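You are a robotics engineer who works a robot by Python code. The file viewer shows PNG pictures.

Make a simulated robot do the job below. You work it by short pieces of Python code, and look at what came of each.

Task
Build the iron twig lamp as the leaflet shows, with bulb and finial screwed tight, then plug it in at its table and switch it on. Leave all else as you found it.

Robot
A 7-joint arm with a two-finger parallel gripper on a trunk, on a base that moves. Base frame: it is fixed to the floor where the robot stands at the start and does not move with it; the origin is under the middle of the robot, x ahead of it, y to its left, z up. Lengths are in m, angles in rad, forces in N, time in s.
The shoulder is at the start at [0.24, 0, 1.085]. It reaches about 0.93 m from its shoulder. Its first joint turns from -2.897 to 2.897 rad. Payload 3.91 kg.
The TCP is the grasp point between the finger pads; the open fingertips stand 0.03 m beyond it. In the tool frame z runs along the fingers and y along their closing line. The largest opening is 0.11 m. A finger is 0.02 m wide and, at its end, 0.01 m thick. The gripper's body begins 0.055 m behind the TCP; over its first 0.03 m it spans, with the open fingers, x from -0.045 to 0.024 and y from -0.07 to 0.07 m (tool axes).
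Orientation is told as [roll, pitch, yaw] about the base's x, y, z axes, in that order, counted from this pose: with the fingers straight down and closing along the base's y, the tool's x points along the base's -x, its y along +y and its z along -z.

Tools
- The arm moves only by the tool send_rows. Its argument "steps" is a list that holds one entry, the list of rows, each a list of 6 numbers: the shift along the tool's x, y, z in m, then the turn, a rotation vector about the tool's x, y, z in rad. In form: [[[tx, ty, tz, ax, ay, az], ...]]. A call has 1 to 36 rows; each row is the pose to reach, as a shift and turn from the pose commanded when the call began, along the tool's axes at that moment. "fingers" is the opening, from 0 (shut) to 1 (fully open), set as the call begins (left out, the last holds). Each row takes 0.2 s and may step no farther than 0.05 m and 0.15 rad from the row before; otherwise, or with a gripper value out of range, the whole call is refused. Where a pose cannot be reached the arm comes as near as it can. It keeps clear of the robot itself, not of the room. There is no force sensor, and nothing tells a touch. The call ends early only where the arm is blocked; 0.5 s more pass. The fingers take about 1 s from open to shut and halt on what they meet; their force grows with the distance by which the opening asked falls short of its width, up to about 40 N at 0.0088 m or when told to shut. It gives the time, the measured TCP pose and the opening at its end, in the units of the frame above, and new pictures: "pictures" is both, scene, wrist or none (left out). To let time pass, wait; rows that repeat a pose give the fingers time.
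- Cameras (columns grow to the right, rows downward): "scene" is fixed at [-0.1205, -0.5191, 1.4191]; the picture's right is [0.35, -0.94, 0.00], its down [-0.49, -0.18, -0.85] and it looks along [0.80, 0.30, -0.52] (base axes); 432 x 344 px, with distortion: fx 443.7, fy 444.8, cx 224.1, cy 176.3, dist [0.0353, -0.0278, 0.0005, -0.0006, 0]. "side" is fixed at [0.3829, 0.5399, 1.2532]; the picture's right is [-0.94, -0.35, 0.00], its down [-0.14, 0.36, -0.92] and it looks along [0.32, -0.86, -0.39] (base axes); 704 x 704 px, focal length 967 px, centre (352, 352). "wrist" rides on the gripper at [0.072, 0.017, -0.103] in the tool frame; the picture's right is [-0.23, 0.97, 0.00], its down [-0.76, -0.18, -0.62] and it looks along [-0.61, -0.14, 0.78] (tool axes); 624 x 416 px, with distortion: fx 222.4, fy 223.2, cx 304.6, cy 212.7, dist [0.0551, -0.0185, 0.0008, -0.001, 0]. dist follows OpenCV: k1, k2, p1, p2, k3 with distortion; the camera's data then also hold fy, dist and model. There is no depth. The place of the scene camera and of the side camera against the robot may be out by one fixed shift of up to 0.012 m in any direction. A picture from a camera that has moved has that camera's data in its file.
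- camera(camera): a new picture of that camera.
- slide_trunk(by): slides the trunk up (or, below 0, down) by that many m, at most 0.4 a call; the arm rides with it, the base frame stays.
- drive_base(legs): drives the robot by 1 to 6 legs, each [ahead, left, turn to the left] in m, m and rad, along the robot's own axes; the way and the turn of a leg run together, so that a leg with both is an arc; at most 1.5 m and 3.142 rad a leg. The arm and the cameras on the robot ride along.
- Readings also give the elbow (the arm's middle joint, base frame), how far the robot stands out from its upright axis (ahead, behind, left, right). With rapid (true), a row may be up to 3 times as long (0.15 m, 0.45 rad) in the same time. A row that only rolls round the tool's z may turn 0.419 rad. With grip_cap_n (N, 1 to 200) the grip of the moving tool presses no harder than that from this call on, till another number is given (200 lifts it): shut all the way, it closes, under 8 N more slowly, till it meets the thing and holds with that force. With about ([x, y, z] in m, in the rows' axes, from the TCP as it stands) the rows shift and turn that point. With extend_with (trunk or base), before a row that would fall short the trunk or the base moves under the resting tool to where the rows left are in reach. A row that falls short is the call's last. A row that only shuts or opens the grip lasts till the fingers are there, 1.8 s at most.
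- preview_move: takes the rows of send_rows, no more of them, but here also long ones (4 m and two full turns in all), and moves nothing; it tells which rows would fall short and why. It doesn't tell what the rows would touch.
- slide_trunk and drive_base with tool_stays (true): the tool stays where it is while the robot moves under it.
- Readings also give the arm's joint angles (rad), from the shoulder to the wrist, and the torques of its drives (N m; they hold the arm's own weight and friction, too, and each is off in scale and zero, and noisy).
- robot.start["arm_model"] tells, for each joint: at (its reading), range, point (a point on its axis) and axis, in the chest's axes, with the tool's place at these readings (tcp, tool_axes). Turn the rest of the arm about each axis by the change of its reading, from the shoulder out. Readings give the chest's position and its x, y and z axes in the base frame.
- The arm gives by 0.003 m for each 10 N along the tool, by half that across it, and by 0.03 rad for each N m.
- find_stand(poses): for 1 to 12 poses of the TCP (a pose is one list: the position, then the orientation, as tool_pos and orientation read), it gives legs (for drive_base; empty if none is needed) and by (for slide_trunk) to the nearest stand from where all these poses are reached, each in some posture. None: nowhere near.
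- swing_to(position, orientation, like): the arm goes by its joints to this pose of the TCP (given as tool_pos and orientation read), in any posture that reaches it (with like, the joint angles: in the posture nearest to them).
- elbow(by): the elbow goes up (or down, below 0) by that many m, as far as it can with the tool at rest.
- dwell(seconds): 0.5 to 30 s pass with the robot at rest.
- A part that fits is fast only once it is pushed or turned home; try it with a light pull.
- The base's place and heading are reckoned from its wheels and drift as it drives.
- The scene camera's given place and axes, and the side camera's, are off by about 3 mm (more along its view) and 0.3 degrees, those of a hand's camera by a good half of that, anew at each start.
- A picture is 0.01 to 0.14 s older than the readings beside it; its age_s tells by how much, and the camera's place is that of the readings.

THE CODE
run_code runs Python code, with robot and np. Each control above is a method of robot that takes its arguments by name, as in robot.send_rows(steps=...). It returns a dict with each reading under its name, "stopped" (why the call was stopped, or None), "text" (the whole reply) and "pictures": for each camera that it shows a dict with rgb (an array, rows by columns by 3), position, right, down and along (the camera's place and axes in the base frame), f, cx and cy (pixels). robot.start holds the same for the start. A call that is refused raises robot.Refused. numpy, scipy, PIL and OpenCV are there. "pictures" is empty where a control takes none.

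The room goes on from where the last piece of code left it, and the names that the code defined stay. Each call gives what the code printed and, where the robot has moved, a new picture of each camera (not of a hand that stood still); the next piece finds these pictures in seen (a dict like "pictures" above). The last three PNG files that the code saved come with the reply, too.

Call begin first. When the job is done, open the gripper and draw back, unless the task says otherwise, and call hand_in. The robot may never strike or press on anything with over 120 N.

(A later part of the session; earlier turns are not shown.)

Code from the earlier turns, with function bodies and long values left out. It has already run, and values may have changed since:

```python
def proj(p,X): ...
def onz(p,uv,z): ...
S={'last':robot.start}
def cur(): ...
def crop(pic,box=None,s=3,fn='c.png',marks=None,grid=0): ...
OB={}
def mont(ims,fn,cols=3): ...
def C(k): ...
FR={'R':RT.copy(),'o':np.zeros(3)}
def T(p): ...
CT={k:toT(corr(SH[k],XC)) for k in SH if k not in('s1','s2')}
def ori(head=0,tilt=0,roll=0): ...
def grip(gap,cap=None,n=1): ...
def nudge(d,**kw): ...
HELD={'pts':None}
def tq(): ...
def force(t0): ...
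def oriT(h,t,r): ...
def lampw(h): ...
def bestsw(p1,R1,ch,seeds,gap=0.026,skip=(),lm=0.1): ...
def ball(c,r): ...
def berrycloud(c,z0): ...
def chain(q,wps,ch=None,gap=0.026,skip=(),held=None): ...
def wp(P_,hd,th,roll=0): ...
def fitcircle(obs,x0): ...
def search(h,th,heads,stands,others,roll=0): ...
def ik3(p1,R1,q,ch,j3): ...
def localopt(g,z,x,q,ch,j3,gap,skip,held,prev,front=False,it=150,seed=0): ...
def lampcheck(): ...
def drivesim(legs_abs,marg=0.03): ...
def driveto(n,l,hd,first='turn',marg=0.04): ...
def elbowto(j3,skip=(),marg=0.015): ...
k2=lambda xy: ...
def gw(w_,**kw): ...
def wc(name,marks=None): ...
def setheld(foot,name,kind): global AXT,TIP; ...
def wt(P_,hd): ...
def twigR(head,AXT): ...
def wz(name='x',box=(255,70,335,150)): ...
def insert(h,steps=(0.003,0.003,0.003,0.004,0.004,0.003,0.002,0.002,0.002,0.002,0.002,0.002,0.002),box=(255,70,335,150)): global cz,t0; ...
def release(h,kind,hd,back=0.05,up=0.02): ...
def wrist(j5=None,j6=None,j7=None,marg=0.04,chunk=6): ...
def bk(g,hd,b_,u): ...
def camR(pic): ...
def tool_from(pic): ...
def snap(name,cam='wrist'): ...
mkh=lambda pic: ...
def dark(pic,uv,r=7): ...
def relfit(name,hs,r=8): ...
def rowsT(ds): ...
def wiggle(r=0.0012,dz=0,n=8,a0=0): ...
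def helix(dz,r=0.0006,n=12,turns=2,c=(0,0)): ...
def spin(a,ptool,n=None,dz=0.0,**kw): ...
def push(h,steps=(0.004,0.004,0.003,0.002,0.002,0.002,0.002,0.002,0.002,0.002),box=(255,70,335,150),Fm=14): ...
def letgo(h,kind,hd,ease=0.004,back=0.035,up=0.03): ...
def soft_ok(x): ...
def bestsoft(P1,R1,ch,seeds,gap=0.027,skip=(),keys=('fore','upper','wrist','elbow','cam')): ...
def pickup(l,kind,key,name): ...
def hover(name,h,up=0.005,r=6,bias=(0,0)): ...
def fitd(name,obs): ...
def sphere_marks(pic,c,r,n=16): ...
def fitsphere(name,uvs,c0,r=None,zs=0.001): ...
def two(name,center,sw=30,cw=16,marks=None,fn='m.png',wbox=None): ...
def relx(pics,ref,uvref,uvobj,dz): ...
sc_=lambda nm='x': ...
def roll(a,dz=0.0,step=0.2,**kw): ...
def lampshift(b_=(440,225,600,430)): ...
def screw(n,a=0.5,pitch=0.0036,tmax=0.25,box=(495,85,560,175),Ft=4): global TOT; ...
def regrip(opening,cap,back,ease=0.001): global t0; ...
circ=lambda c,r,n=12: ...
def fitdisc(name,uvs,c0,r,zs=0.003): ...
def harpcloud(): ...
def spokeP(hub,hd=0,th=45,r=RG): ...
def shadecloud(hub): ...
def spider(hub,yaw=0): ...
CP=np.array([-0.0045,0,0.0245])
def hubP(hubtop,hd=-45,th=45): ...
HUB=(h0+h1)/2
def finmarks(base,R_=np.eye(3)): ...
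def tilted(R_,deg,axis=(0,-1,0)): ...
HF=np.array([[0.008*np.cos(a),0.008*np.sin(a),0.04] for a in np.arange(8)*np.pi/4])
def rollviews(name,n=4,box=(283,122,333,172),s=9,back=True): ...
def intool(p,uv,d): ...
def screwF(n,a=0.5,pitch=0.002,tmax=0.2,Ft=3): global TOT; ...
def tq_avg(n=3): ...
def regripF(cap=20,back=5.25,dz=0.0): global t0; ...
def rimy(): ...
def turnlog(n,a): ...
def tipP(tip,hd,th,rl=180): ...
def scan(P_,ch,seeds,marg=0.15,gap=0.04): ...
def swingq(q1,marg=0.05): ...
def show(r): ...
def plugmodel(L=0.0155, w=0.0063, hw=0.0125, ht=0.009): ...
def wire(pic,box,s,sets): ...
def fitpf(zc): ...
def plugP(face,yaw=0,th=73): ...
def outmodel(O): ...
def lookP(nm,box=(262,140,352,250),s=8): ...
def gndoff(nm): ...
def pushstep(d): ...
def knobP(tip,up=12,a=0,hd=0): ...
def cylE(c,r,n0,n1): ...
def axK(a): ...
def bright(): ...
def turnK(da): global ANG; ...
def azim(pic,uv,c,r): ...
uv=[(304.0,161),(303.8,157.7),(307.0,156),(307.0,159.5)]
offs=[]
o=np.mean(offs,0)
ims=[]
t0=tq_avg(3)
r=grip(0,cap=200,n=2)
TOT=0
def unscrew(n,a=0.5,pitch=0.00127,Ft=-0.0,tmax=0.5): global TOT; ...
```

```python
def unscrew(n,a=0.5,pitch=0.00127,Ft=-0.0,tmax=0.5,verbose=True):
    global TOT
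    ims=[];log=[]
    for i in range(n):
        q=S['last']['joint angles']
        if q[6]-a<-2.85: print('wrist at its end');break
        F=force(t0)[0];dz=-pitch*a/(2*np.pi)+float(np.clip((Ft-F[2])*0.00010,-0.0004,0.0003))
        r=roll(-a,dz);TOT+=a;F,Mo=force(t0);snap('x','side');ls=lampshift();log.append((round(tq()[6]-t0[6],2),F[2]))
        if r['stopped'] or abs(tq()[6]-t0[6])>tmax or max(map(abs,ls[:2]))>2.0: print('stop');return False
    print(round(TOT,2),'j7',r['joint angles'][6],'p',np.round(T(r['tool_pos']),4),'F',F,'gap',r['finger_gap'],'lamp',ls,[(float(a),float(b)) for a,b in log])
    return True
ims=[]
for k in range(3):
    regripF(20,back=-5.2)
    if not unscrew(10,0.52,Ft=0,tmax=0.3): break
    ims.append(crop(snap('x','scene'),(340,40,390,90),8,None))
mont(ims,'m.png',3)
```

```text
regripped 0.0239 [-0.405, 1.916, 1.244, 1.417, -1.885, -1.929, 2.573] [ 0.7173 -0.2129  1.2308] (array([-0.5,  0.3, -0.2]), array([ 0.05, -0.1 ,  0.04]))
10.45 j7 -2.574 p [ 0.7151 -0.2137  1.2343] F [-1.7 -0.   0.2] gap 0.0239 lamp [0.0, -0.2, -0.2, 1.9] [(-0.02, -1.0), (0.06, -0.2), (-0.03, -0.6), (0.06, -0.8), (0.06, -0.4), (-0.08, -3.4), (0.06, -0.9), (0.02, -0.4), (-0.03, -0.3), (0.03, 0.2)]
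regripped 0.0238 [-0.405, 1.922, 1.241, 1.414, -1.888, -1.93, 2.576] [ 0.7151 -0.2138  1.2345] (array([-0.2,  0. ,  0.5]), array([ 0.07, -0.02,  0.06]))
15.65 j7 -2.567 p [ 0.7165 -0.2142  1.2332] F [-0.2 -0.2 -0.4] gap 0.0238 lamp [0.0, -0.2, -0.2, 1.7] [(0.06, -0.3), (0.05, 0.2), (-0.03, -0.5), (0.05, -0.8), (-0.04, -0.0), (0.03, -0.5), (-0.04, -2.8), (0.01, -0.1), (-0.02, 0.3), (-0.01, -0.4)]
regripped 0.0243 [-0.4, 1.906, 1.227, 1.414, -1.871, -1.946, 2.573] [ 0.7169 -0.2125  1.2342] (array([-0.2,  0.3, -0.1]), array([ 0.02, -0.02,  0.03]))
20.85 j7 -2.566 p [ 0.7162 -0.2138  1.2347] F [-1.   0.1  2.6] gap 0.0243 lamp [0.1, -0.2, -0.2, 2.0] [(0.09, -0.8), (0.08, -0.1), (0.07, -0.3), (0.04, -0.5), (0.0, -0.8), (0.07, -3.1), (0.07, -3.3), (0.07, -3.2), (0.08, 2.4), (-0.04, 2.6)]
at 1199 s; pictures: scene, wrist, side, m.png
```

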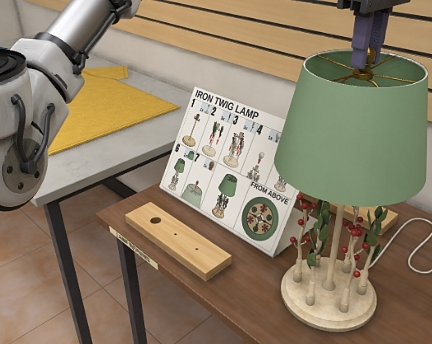

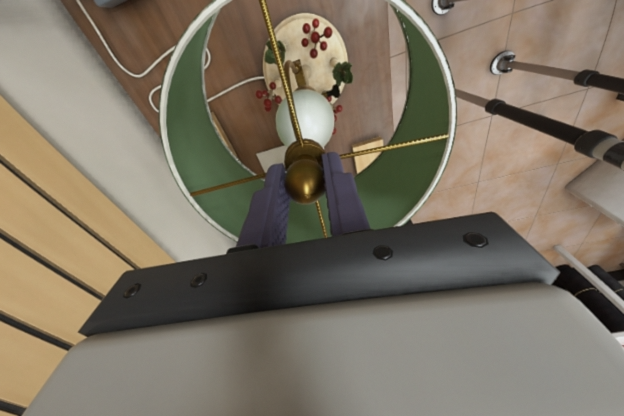

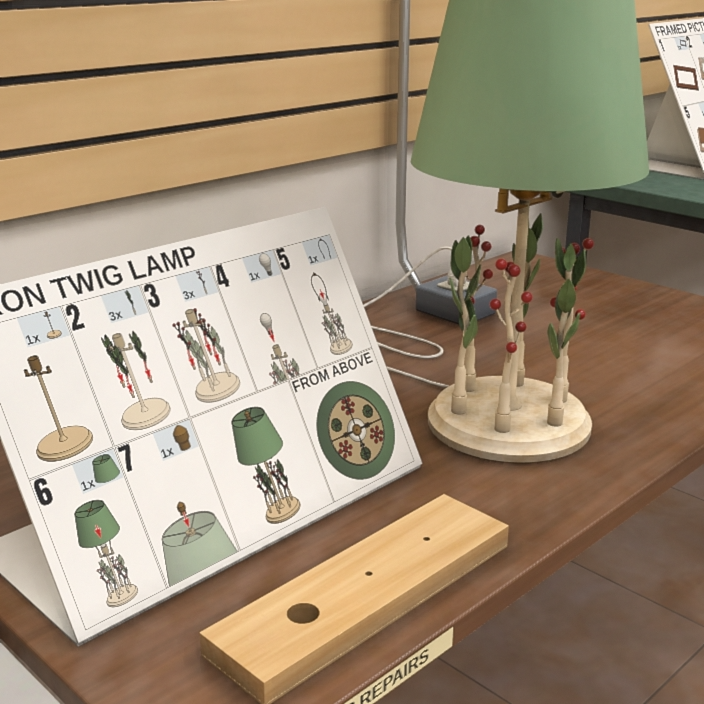

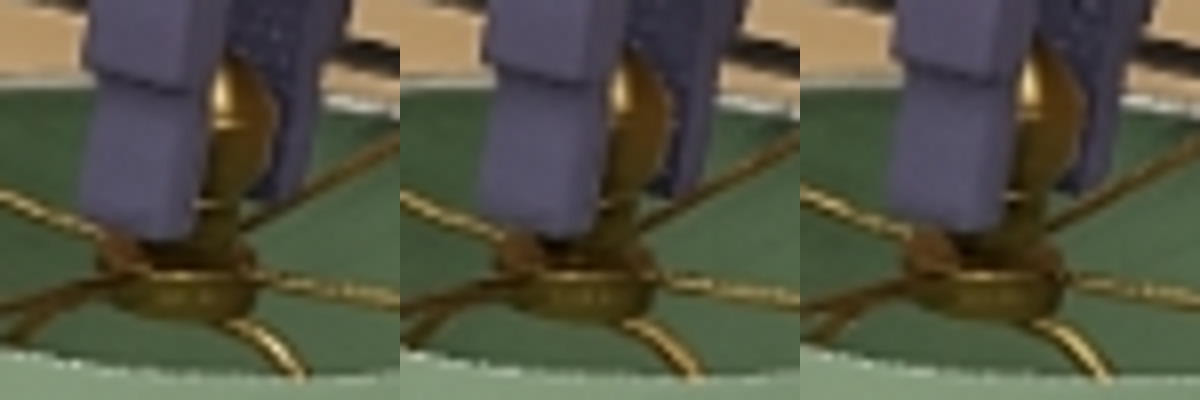

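```python
ims=[]
for k in range(2):
    regripF(20,back=-5.2)
    if not unscrew(10,0.52,Ft=0,tmax=0.3): break
    ims.append(crop(snap('x','scene'),(340,40,390,90),8,None))
for i in range(4):
    r=nudge([0,0,0.0006]);F=force(t0)[0];print(np.round(T(r['tool_pos']),4),F)
    if F[2]<-4: break
ims.append(crop(snap('x','scene'),(340,40,390,90),8,None))
mont(ims,'m.png',3)
```

```text
regripped 0.0239 [-0.403, 1.922, 1.246, 1.41, -1.887, -1.932, 2.578] [ 0.7179 -0.213   1.2345] (array([0.2, 0.3, 0.8]), array([0.03, 0.06, 0.03]))
26.05 j7 -2.569 p [ 0.7159 -0.2132  1.2359] F [-1.   0.7  0.3] gap 0.0239 lamp [0.1, -0.2, -0.2, 2.0] [(0.06, 2.7), (-0.01, -0.4), (0.0, 0.5), (0.0, 2.0), (0.07, -0.1), (0.05, -0.4), (0.04, 0.2), (0.04, -0.6), (0.05, 0.0), (0.0, 0.3)]
regripped 0.024 [-0.401, 1.925, 1.244, 1.403, -1.894, -1.932, 2.581] [ 0.7174 -0.2137  1.2345] (array([0.2, 0.7, 0.3]), array([-0.03,  0.06,  0.02]))
31.25 j7 -2.569 p [ 0.7182 -0.2133  1.2368] F [-0.3  0.9  0.4] gap 0.024 lamp [0.1, -0.2, -0.2, 2.0] [(0.04, 0.3), (0.06, -0.0), (0.03, 0.6), (0.03, -0.5), (-0.02, -0.1), (0.04, 0.1), (0.02, 0.0), (0.01, -0.5), (0.1, -0.1), (0.07, 0.4)]
[ 0.7173 -0.2123  1.2367] [-1.4  1.3 -1.7]
[ 0.7173 -0.2123  1.2368] [-1.4  0.3 -1.2]
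[ 0.7167 -0.2131  1.2371] [-0.4  2.1 -1.6]
[ 0.7174 -0.2149  1.2377] [-1.6  1.1 -1.1]
at 1238 s; pictures: scene, wrist, side, m.png
```

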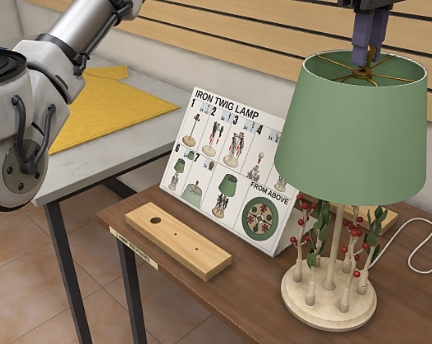

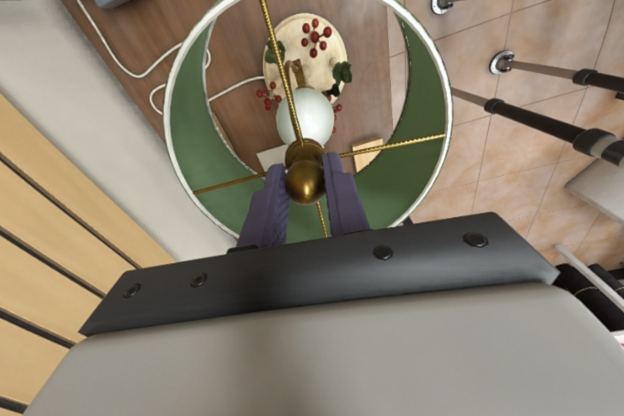

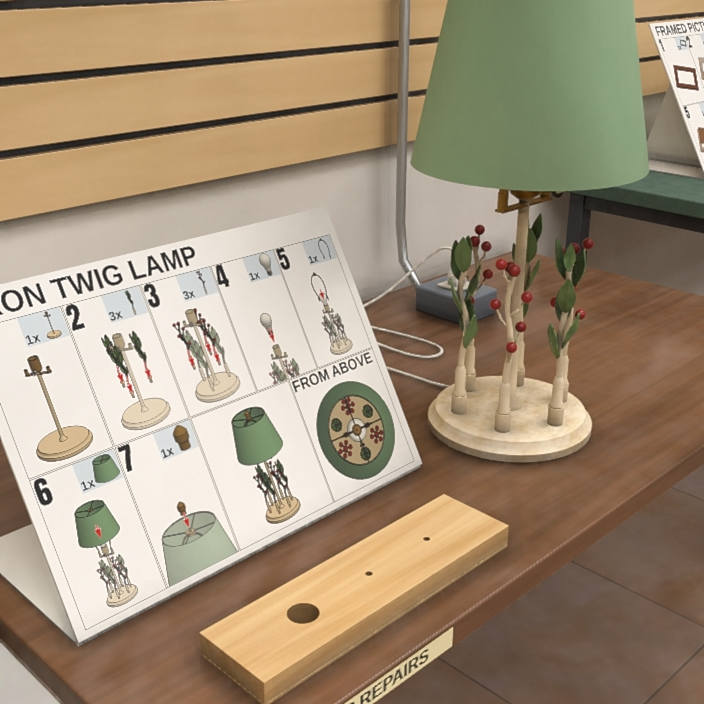

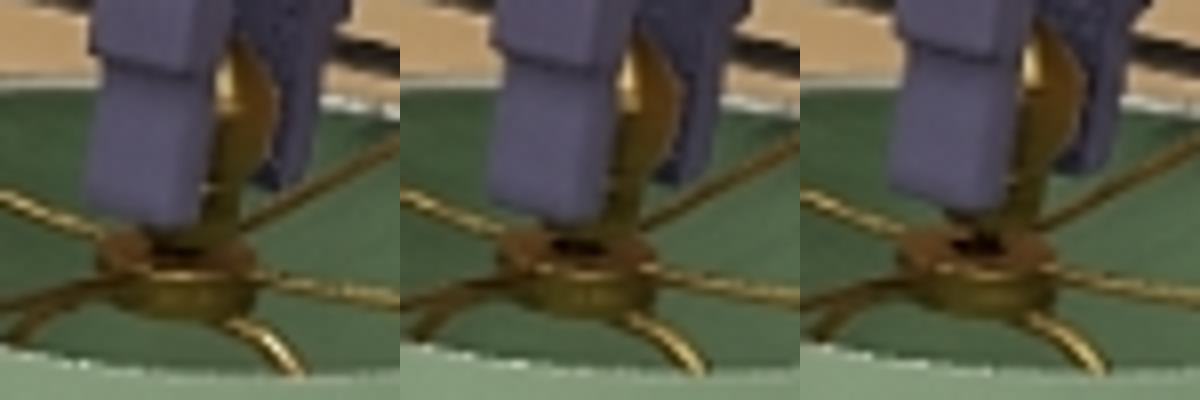

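```python
ims=[]
for i in range(6):
    r=nudge([0,0,0.0012]);F=force(t0)[0];snap('x','side');print(np.round(T(r['tool_pos']),4),F,rimy())
    ims.append(crop(snap('x','scene'),(340,40,390,90),6,None))
    if F[2]<-5: break
mont(ims,'m.png',6)
```

```text
[ 0.7157 -0.2116  1.2397] [-1.7  0.5 -1.3] [np.float64(180.8), np.float64(184.41), np.float64(186.88), np.float64(187.75), np.float64(184.88)]
[ 0.7178 -0.2133  1.2414] [-2.1  0.4 -1.5] [np.float64(180.82), np.float64(184.39), np.float64(186.88), np.float64(187.75), np.float64(184.88)]
[ 0.7168 -0.2128  1.2419] [-2.2  0.5 -1.2] [np.float64(180.8), np.float64(184.38), np.float64(186.87), np.float64(187.75), np.float64(184.87)]
[ 0.7166 -0.2131  1.2419] [-2.   0.4 -1.6] [np.float64(180.81), np.float64(184.39), np.float64(186.87), np.float64(187.73), np.float64(184.46)]
[ 0.7168 -0.2129  1.2456] [-2.   0.4 -1.4] [np.float64(180.82), np.float64(184.39), np.float64(186.88), np.float64(187.75), np.float64(184.45)]
[ 0.7167 -0.2137  1.246 ] [-2.1  0.  -1.7] [np.float64(180.82), np.float64(184.39), np.float64(186.86), np.float64(187.75), np.float64(184.88)]
at 1241 s; pictures: scene, wrist, side, m.png
```

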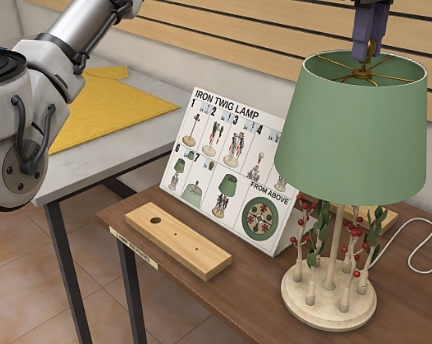

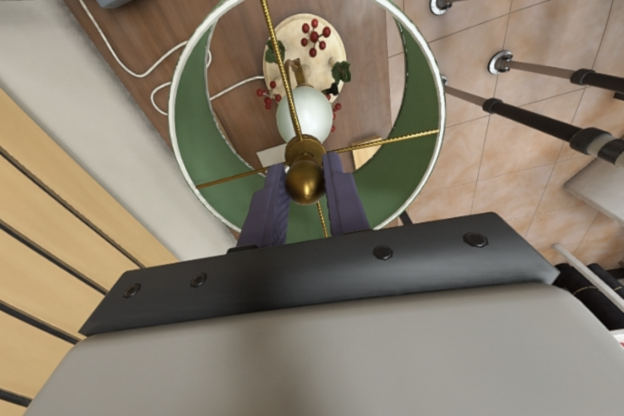

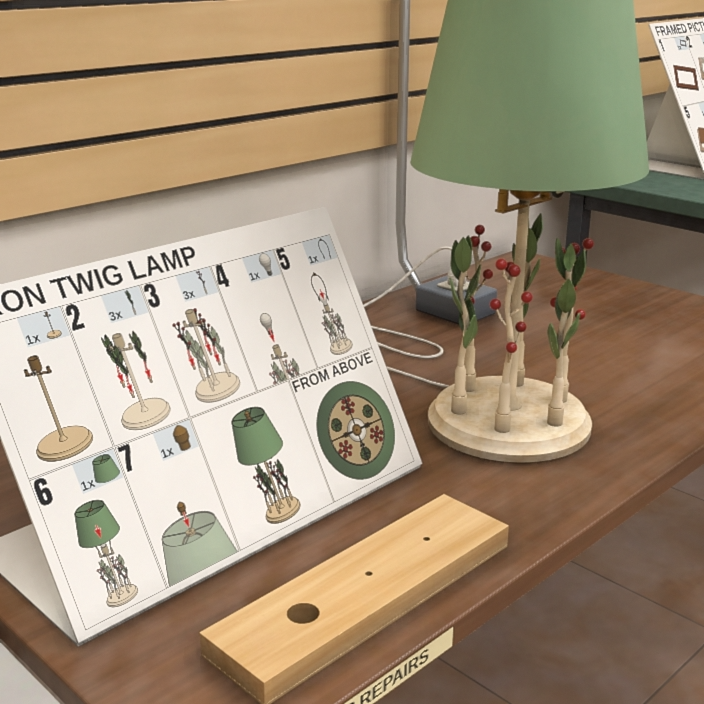

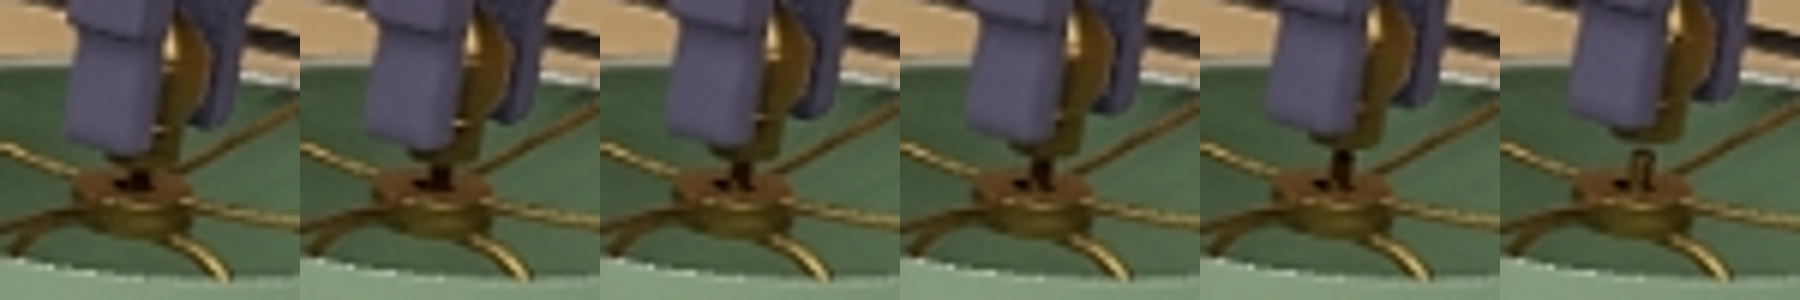

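```python
AXF=np.array([0.7167,-0.2131])
snap('fin_ref');snap('fin_refs','scene')
r=nudge([0,0,0.017],step=0.01)
p,R=cur();Rt=FR['R'].T@R;print(np.round(Rt,2));print(np.round(oriT(0,0,-90),2))
OB_fin=OB.pop('finialL')
RV=ori(0,0,-90)
HELD['pts']=HF
wps=[(np.r_[AXF,1.265],RV),(np.r_[AXF,1.28],tilted(RV,5)),(np.array([0.62,-0.02,1.28]),tilted(RV,25)),(np.array([0.60,0.02,1.05]),tilted(RV,15)),(np.array([0.603,0.02,0.9]),RV),(np.array([0.603,0.02,0.80]),RV)]
qs=chain(np.array(S['last']['joint angles']),wps,None,0.024,(),HF)
```

```text
[[-0.08 -1.   -0.  ]
 [-1.    0.08  0.  ]
 [-0.    0.   -1.  ]]
[[-0. -1.  0.]
 [-1.  0.  0.]
 [ 0.  0. -1.]]
ok   [ 0.717 -0.213  1.265] [-0.42  2.09  1.37  1.34 -2.05 -1.86 -2.62] elb [0.52 0.07 1.35] {'finger': (0.034, 'harpL'), 'held': (0.023, 'harpL')}
ok   [ 0.717 -0.213  1.28 ] [-0.44  2.13  1.35  1.37 -2.02 -1.82 -2.63] elb [0.51 0.07 1.36] {'held': (0.03, 'harpL')}
ok   [ 0.62 -0.02  1.28] [-1.22  1.98  0.9   2.06 -1.89 -1.68 -2.59] elb [0.36 0.27 1.33] {}
ok   [0.6  0.02 1.05] [-1.34  1.69  1.36  2.37 -1.58 -1.5  -2.62] elb [0.34 0.31 1.22] {}
ok   [0.603 0.02  0.9  ] [-1.22  1.55  1.74  2.2  -1.45 -1.45 -2.57] elb [0.38 0.3  1.15] {}
ok   [0.603 0.02  0.8  ] [-1.2   1.42  1.95  2.11 -1.24 -1.33 -2.56] elb [0.38 0.29 1.1 ] {'finger': (0.028, 'rack1'), 'held': (0.018, 'rack1')}
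at 1242 s; pictures: scene, wrist, side
```

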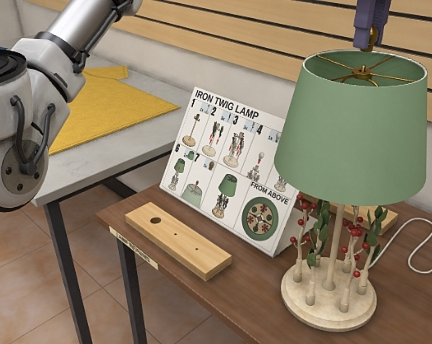

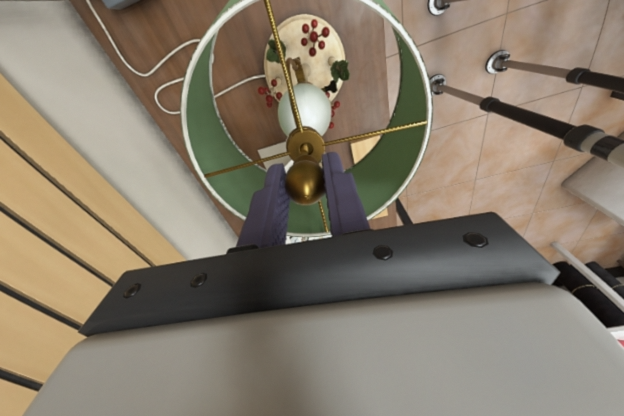

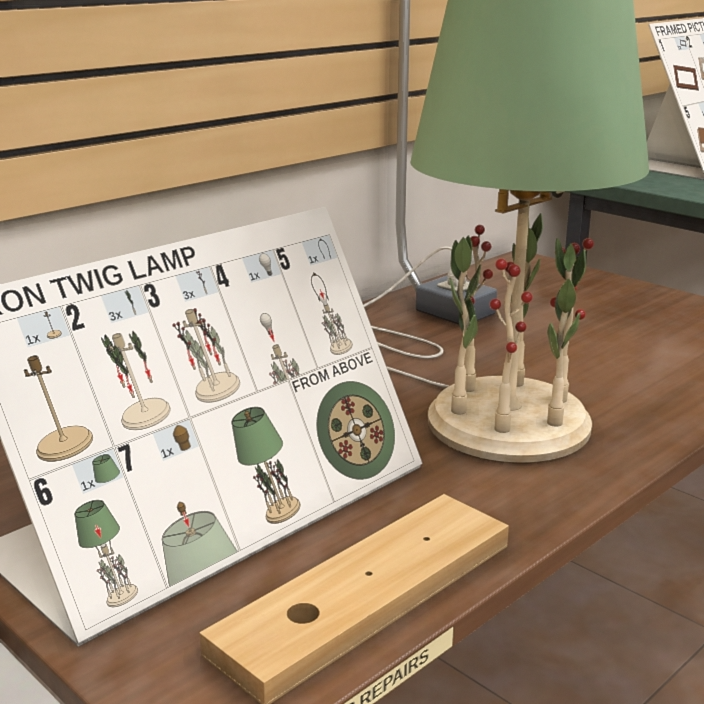

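```python
for w_ in wps[1:]: r=gw(w_,marg=0.012)
p=snap('x','side');m=proj(p,np.vstack([finmarks(np.array([0.603,0.02,0.7425]))]))
mont([crop(p,(300,440,520,640),4,None,m,20),crop(snap('x2'),(200,60,420,260),4,None,proj(CT['x2'],finmarks(np.array([0.603,0.02,0.7425]))),20)],'m.png',2)
```

```text
[ 0.716 -0.213  1.279] [-0.443, 2.122, 1.342, 1.379, -2.012, -1.82, -2.632] {}
[ 0.619 -0.019  1.281] [-1.183, 1.93, 0.874, 2.066, -1.857, -1.738, -2.616] {}
[0.603 0.02  1.05 ] [-1.328, 1.641, 1.323, 2.358, -1.566, -1.566, -2.611] {}
[0.602 0.021 0.901] [-1.236, 1.524, 1.669, 2.215, -1.477, -1.518, -2.555] {}
[0.602 0.019 0.797] [-1.222, 1.386, 1.892, 2.133, -1.241, -1.403, -2.548] {'finger': (0.024, 'rack1'), 'held': (0.014, 'rack1')}
at 1250 s; pictures: scene, wrist, side, m.png
```

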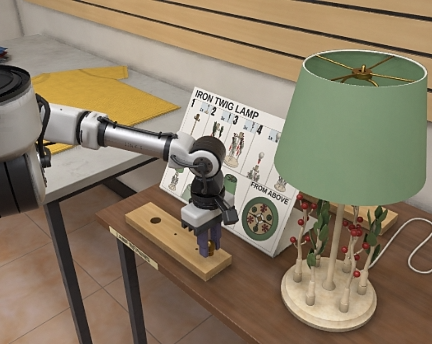

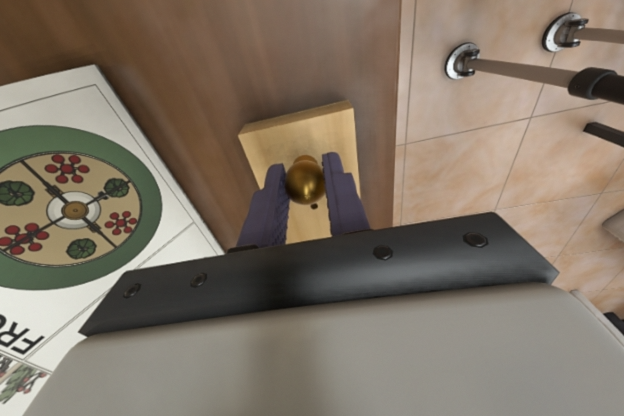

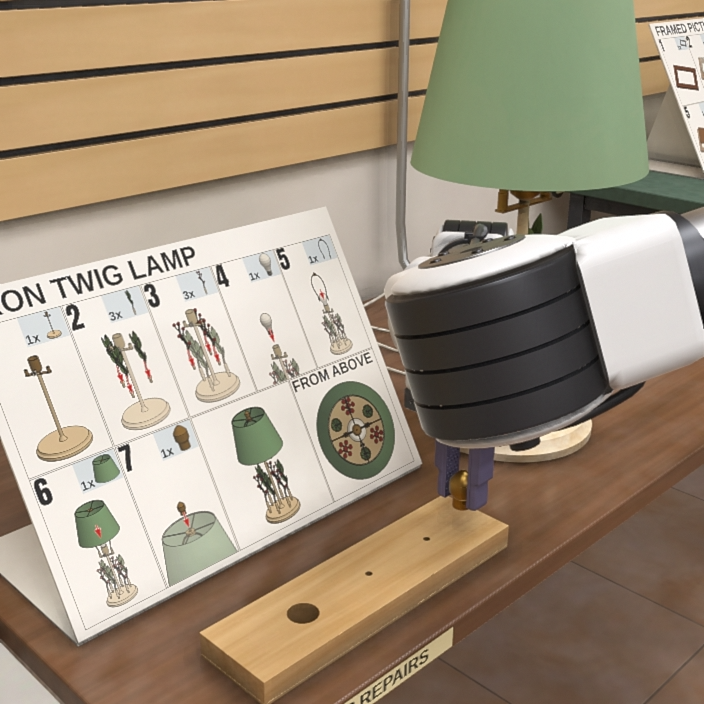

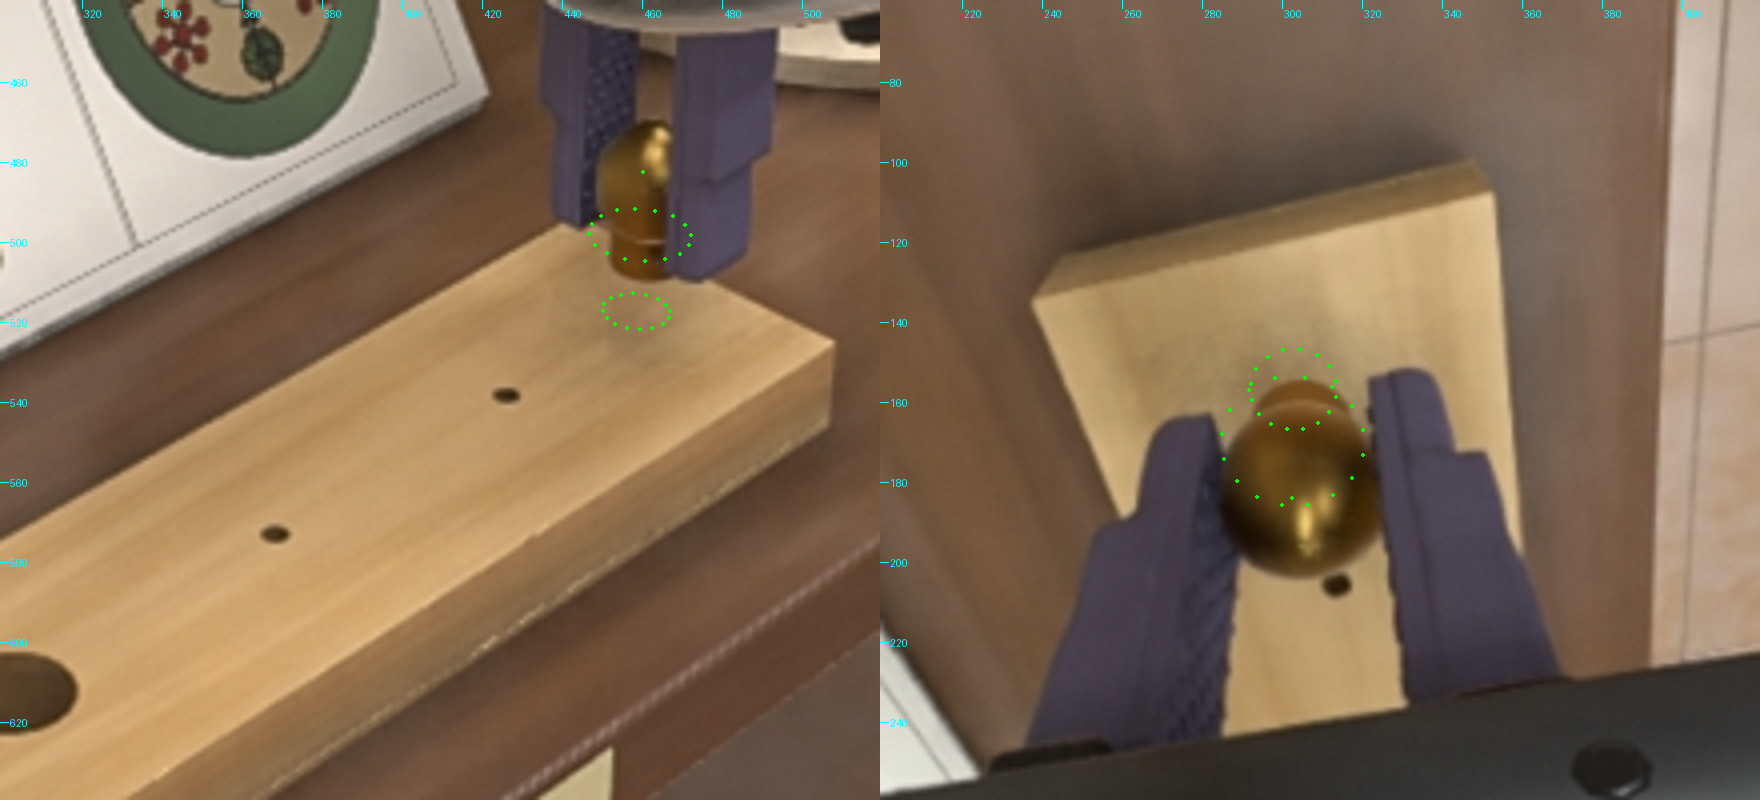

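```python
r=nudge([0,0,-0.010],step=0.005);t0=tq_avg(3);ims=[]
for i in range(14):
    r=nudge([0,0,-0.0008]);F=force(t0)[0];print(np.round(T(r['tool_pos']),4),F)
    ims.append(crop(snap('x','side'),(435,475,495,535),4,None))
    if F[2]>3.0: break
mont(ims,'m.png',7)
```

```text
[0.6036 0.0186 0.7878] [-0.2  0.1  0.5]
[0.6035 0.0186 0.7878] [ 0.   0.  -0.3]
[0.603  0.0181 0.7859] [-0.9 -0.4  1.5]
[0.6035 0.0184 0.7863] [-0.4 -0.1  0.7]
[0.6012 0.0182 0.7854] [ 0.4 -0.4  0.3]
[0.6019 0.0183 0.7843] [-0.9  0.1  0.7]
[0.6019 0.0182 0.7843] [-0.1  0.1 -0.3]
[0.6033 0.0182 0.7827] [-0.8  0.3  1.3]
[0.6033 0.0176 0.7818] [-0.5  0.1 -0.8]
[0.6035 0.0175 0.7819] [-0.3 -0.5 -0.3]
[0.6023 0.0184 0.7811] [-1.   0.3  1.5]
[0.6023 0.0183 0.7809] [-1.4  0.3  4.6]
at 1258 s; pictures: scene, wrist, side, m.png
```

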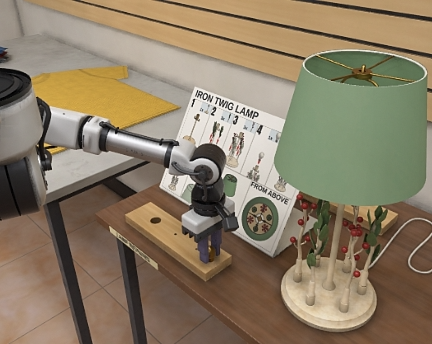

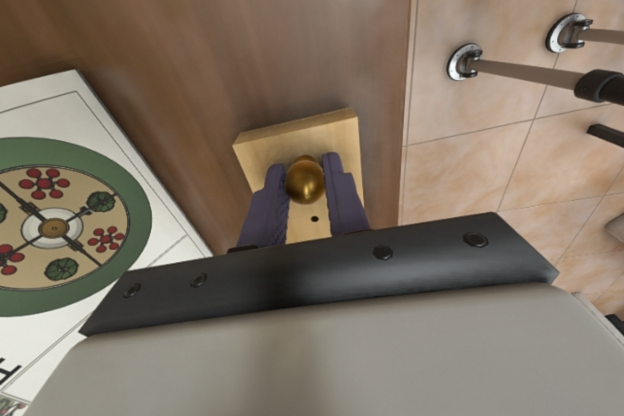

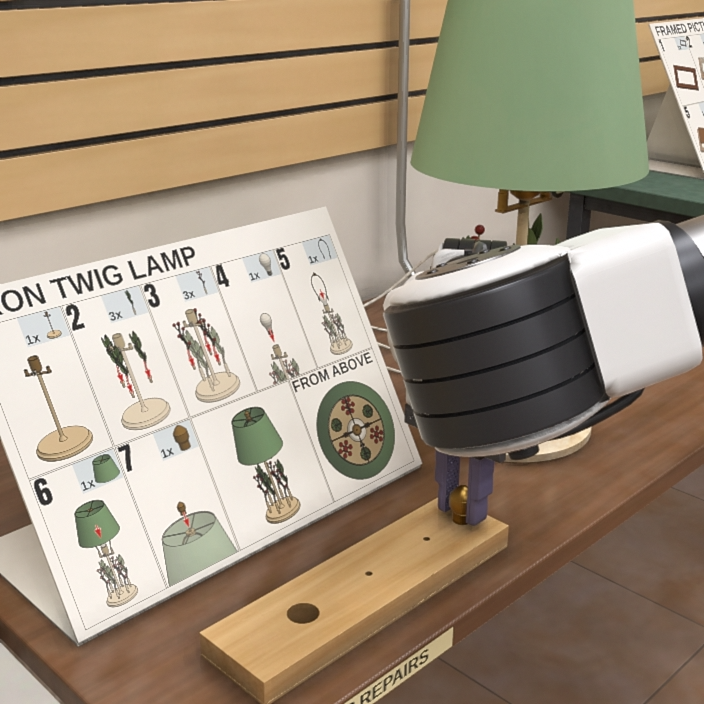

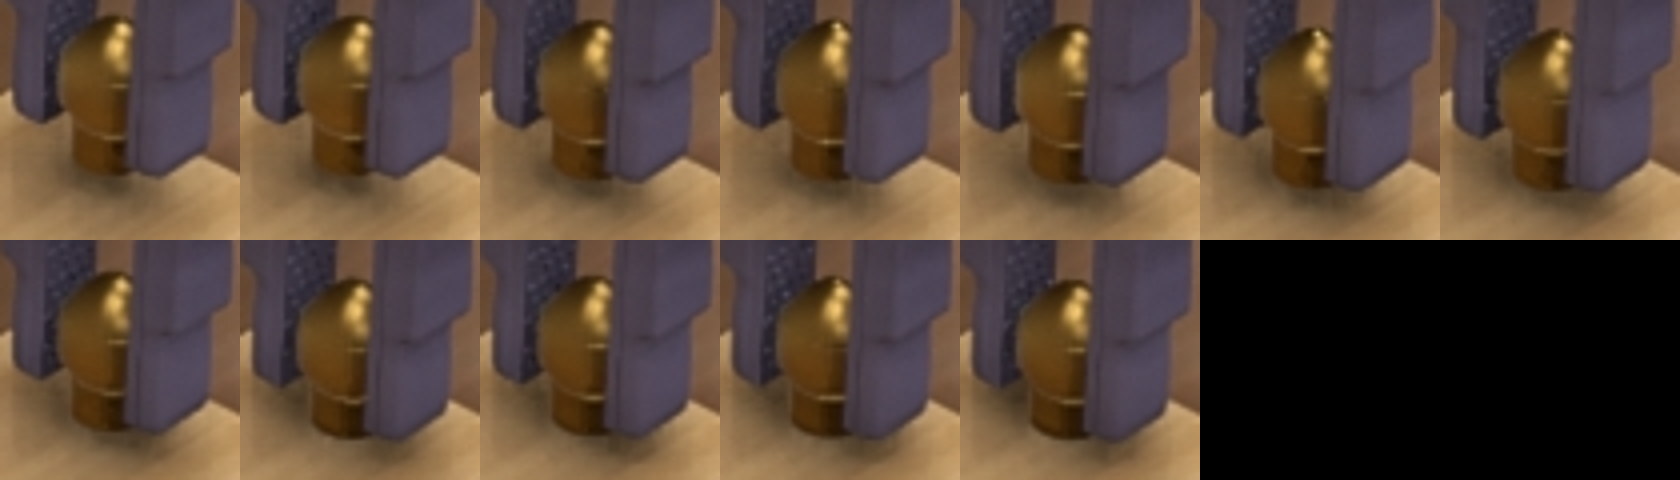

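```python
nudge([0,0,0.0005]);r=grip(0,cap=4,n=2);r=grip(0.030,n=3);r=grip(0.04,n=2)
snap('fin_rack');FINR=T(cur()[0]).copy();print(FINR)
HELD['pts']=None
r=nudge([0,0,0.06],step=0.015)
OB['finialR']=np.vstack([circ(np.array([FINR[0],FINR[1],z]),0.012,12) for z in (0.745,0.76,0.775,0.783)])
crop(snap('x','side'),(400,440,520,560),6,'m.png');
print(CP,HUB if 'HUB' in globals() else None)
```

```text
[0.6025 0.0188 0.7796]
[-0.0045  0.      0.0245] [ 0.7135 -0.6043  0.8812]
at 1262 s; pictures: scene, wrist, side, m.png
```

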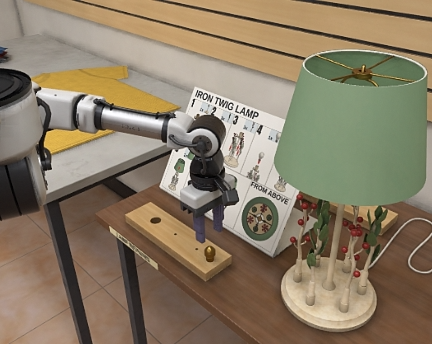

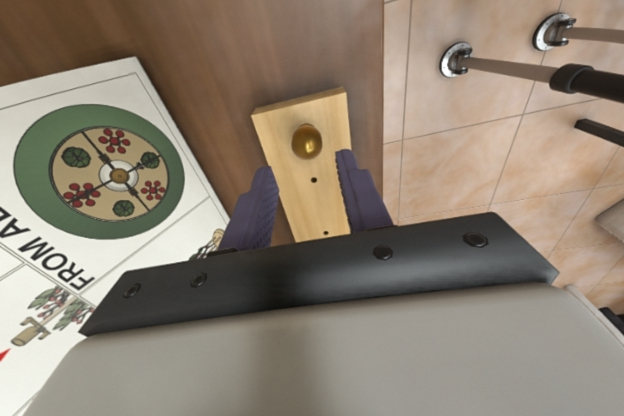

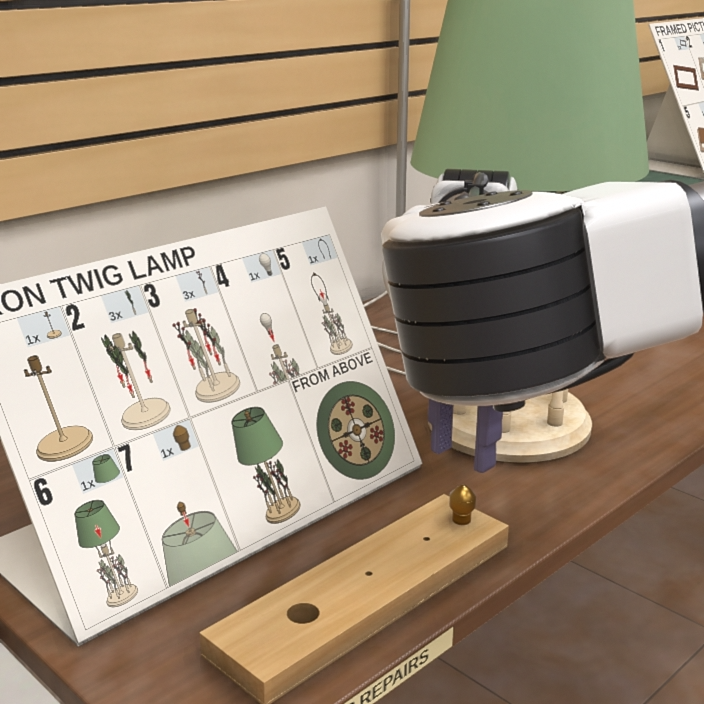

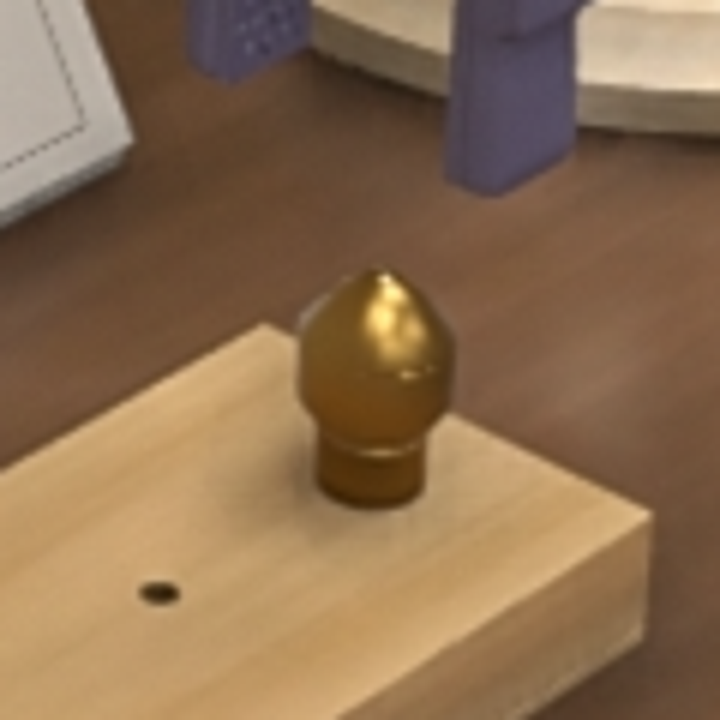

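```python
p=CT['fin_ref']
im=crop(p,(170,0,450,260),5,'a.png',proj(p,spider(np.r_[AXF,1.1935],0.0)),20)
q=np.array(S['last']['joint angles'])
HT=np.r_[AXF,1.1935]
wps=[(np.array([0.603,0.02,0.9]),RV),(np.array([0.60,0.02,1.05]),tilted(RV,15)),(np.array([0.62,-0.02,1.28]),tilted(RV,25)),
     (np.array([0.62,-0.02,1.28]),ori(0,25,0)),(np.array([0.62,-0.02,1.28]),ori(0,25,90)),(np.array([0.62,-0.02,1.28]),ori(-20,35,180)),hubP(HT+[0,0,0.07],-42),hubP(HT+[0,0,0.02],-42),hubP(HT,-42)]
qs=chain(q,wps,None,0.04,(),None)
```

```text
ok   [0.603 0.02  0.9  ] [-1.23  1.53  1.67  2.22 -1.48 -1.52 -2.56] elb [0.38 0.3  1.13] {}
ok   [0.6  0.02 1.05] [-1.33  1.67  1.29  2.35 -1.62 -1.57 -2.61] elb [0.34 0.31 1.19] {}
ok   [ 0.62 -0.02  1.28] [-1.19  1.98  0.86  2.01 -1.9  -1.74 -2.59] elb [0.37 0.26 1.31] {}
ok   [ 0.62 -0.02  1.28] [-1.06  1.85  0.79  2.01 -1.8  -1.91 -1.06] elb [0.41 0.26 1.27] {}
ok   [ 0.62 -0.02  1.28] [-1.    1.79  0.76  2.01 -1.75 -1.99  0.49] elb [0.43 0.25 1.25] {}
ok   [ 0.62 -0.02  1.28] [-0.98  1.6   0.62  2.11 -1.65 -1.93  2.39] elb [0.44 0.26 1.19] {}
ok   [ 0.706 -0.204  1.282] [-0.6   1.61  0.8   1.9  -1.44 -1.62  2.61] elb [0.53 0.16 1.19] {}
ok   [ 0.706 -0.204  1.232] [-0.64  1.52  0.87  2.   -1.37 -1.58  2.6 ] elb [0.53 0.17 1.15] {'finger': (0.015, 'harpL')}
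ok   [ 0.706 -0.204  1.212] [-0.65  1.48  0.9   2.04 -1.34 -1.56  2.59] elb [0.53 0.17 1.14] {'finger': (0.005, 'harpL'), 'body': (0.03, 'shadeL')}
at 1262 s; pictures: a.png
```

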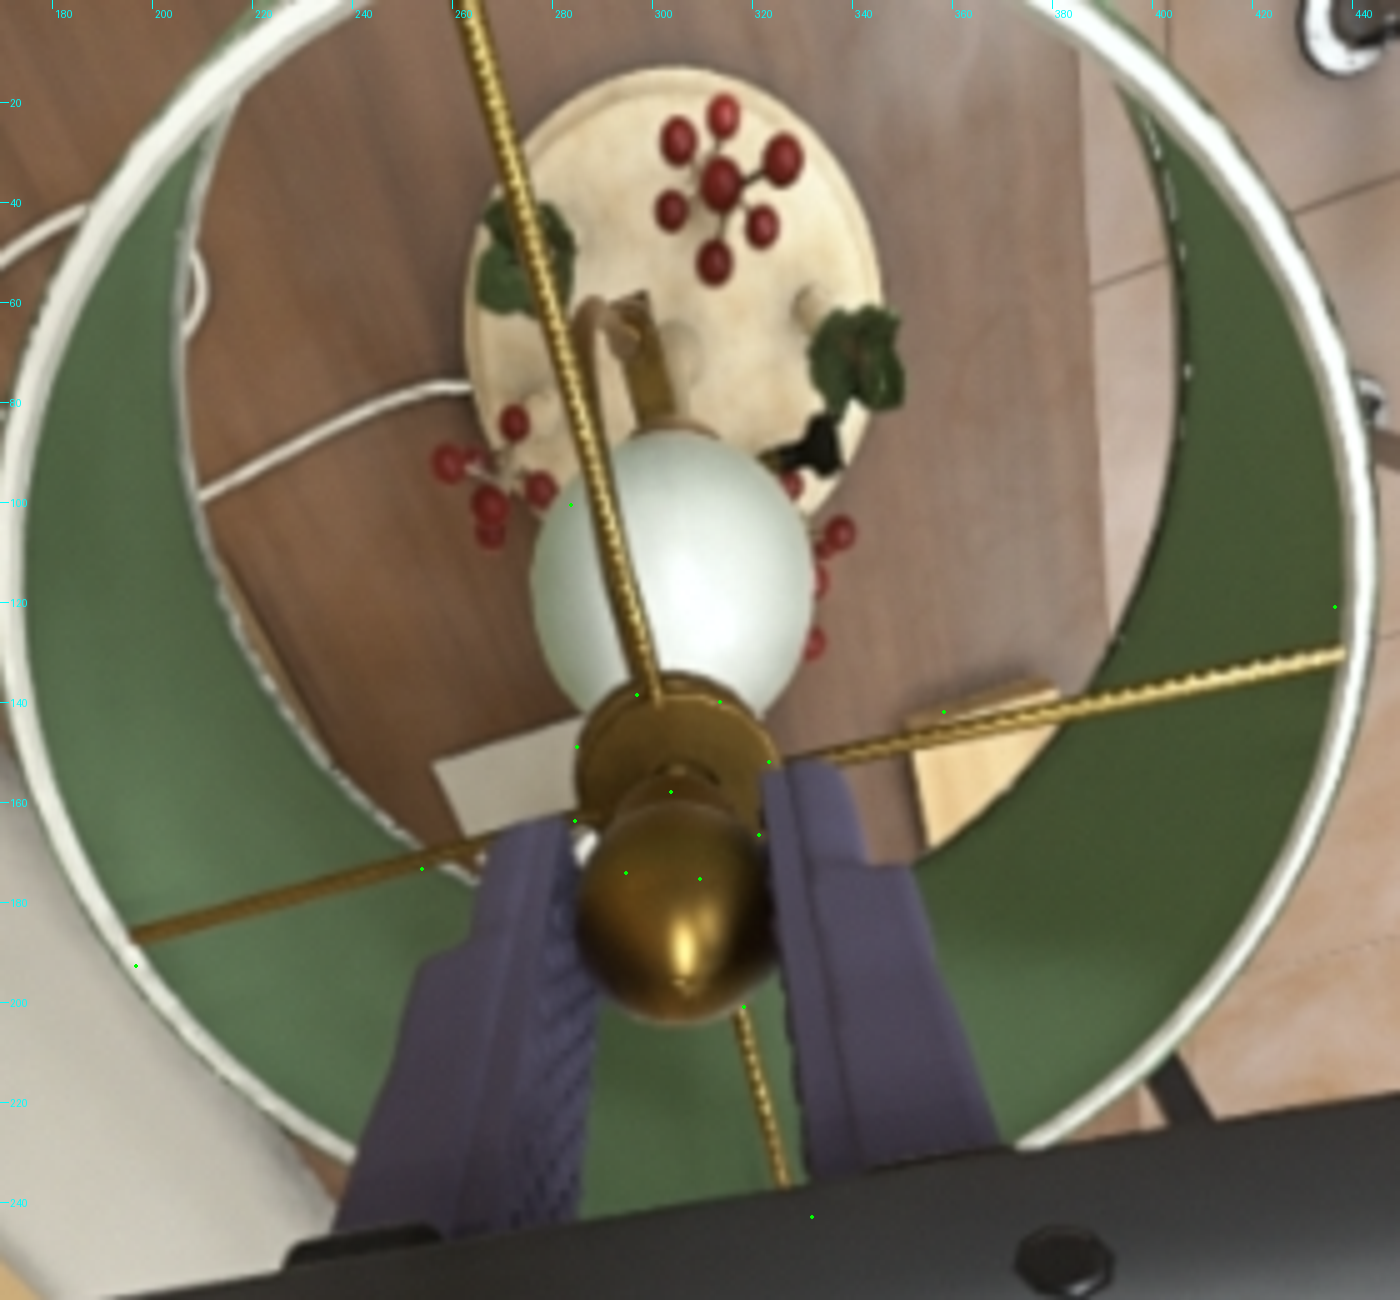

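```python
wps[-3:]=[hubP(HT+[0,0,0.07],-45),hubP(HT+[0,0,0.025],-45)]
for w_ in wps: r=gw(w_,marg=0.012)
p=snap('hr0');s_=snap('hr0s','scene')
mont([crop(p,(240,80,370,210),7,None,proj(p,spider(HT,-0.06)),10),crop(s_,(325,30,400,105),12,None,proj(s_,spider(HT,-0.06)),10)],'m.png',2)
```

```text
[0.602 0.02  0.9  ] [-1.232, 1.538, 1.663, 2.217, -1.489, -1.515, -2.559] {}
[0.602 0.018 1.05 ] [-1.321, 1.688, 1.274, 2.334, -1.641, -1.573, -2.606] {}
[ 0.618 -0.019  1.277] [-1.197, 1.983, 0.855, 2.016, -1.902, -1.737, -2.588] {}
[ 0.621 -0.021  1.282] [-1.093, 1.892, 0.808, 1.997, -1.827, -1.868, -1.049] {}
[ 0.619 -0.02   1.28 ] [-1.107, 1.904, 0.813, 1.998, -1.834, -1.854, 0.524] {}
[ 0.621 -0.018  1.281] [-1.173, 1.765, 0.74, 2.091, -1.794, -1.689, 2.44] {}
[ 0.705 -0.207  1.282] [-0.726, 1.763, 0.925, 1.883, -1.616, -1.41, 2.662] {}
[ 0.708 -0.202  1.237] [-0.766, 1.688, 0.984, 1.97, -1.555, -1.36, 2.649] {'finger': (0.018, 'harpL')}
at 1279 s; pictures: scene, wrist, side, m.png
```

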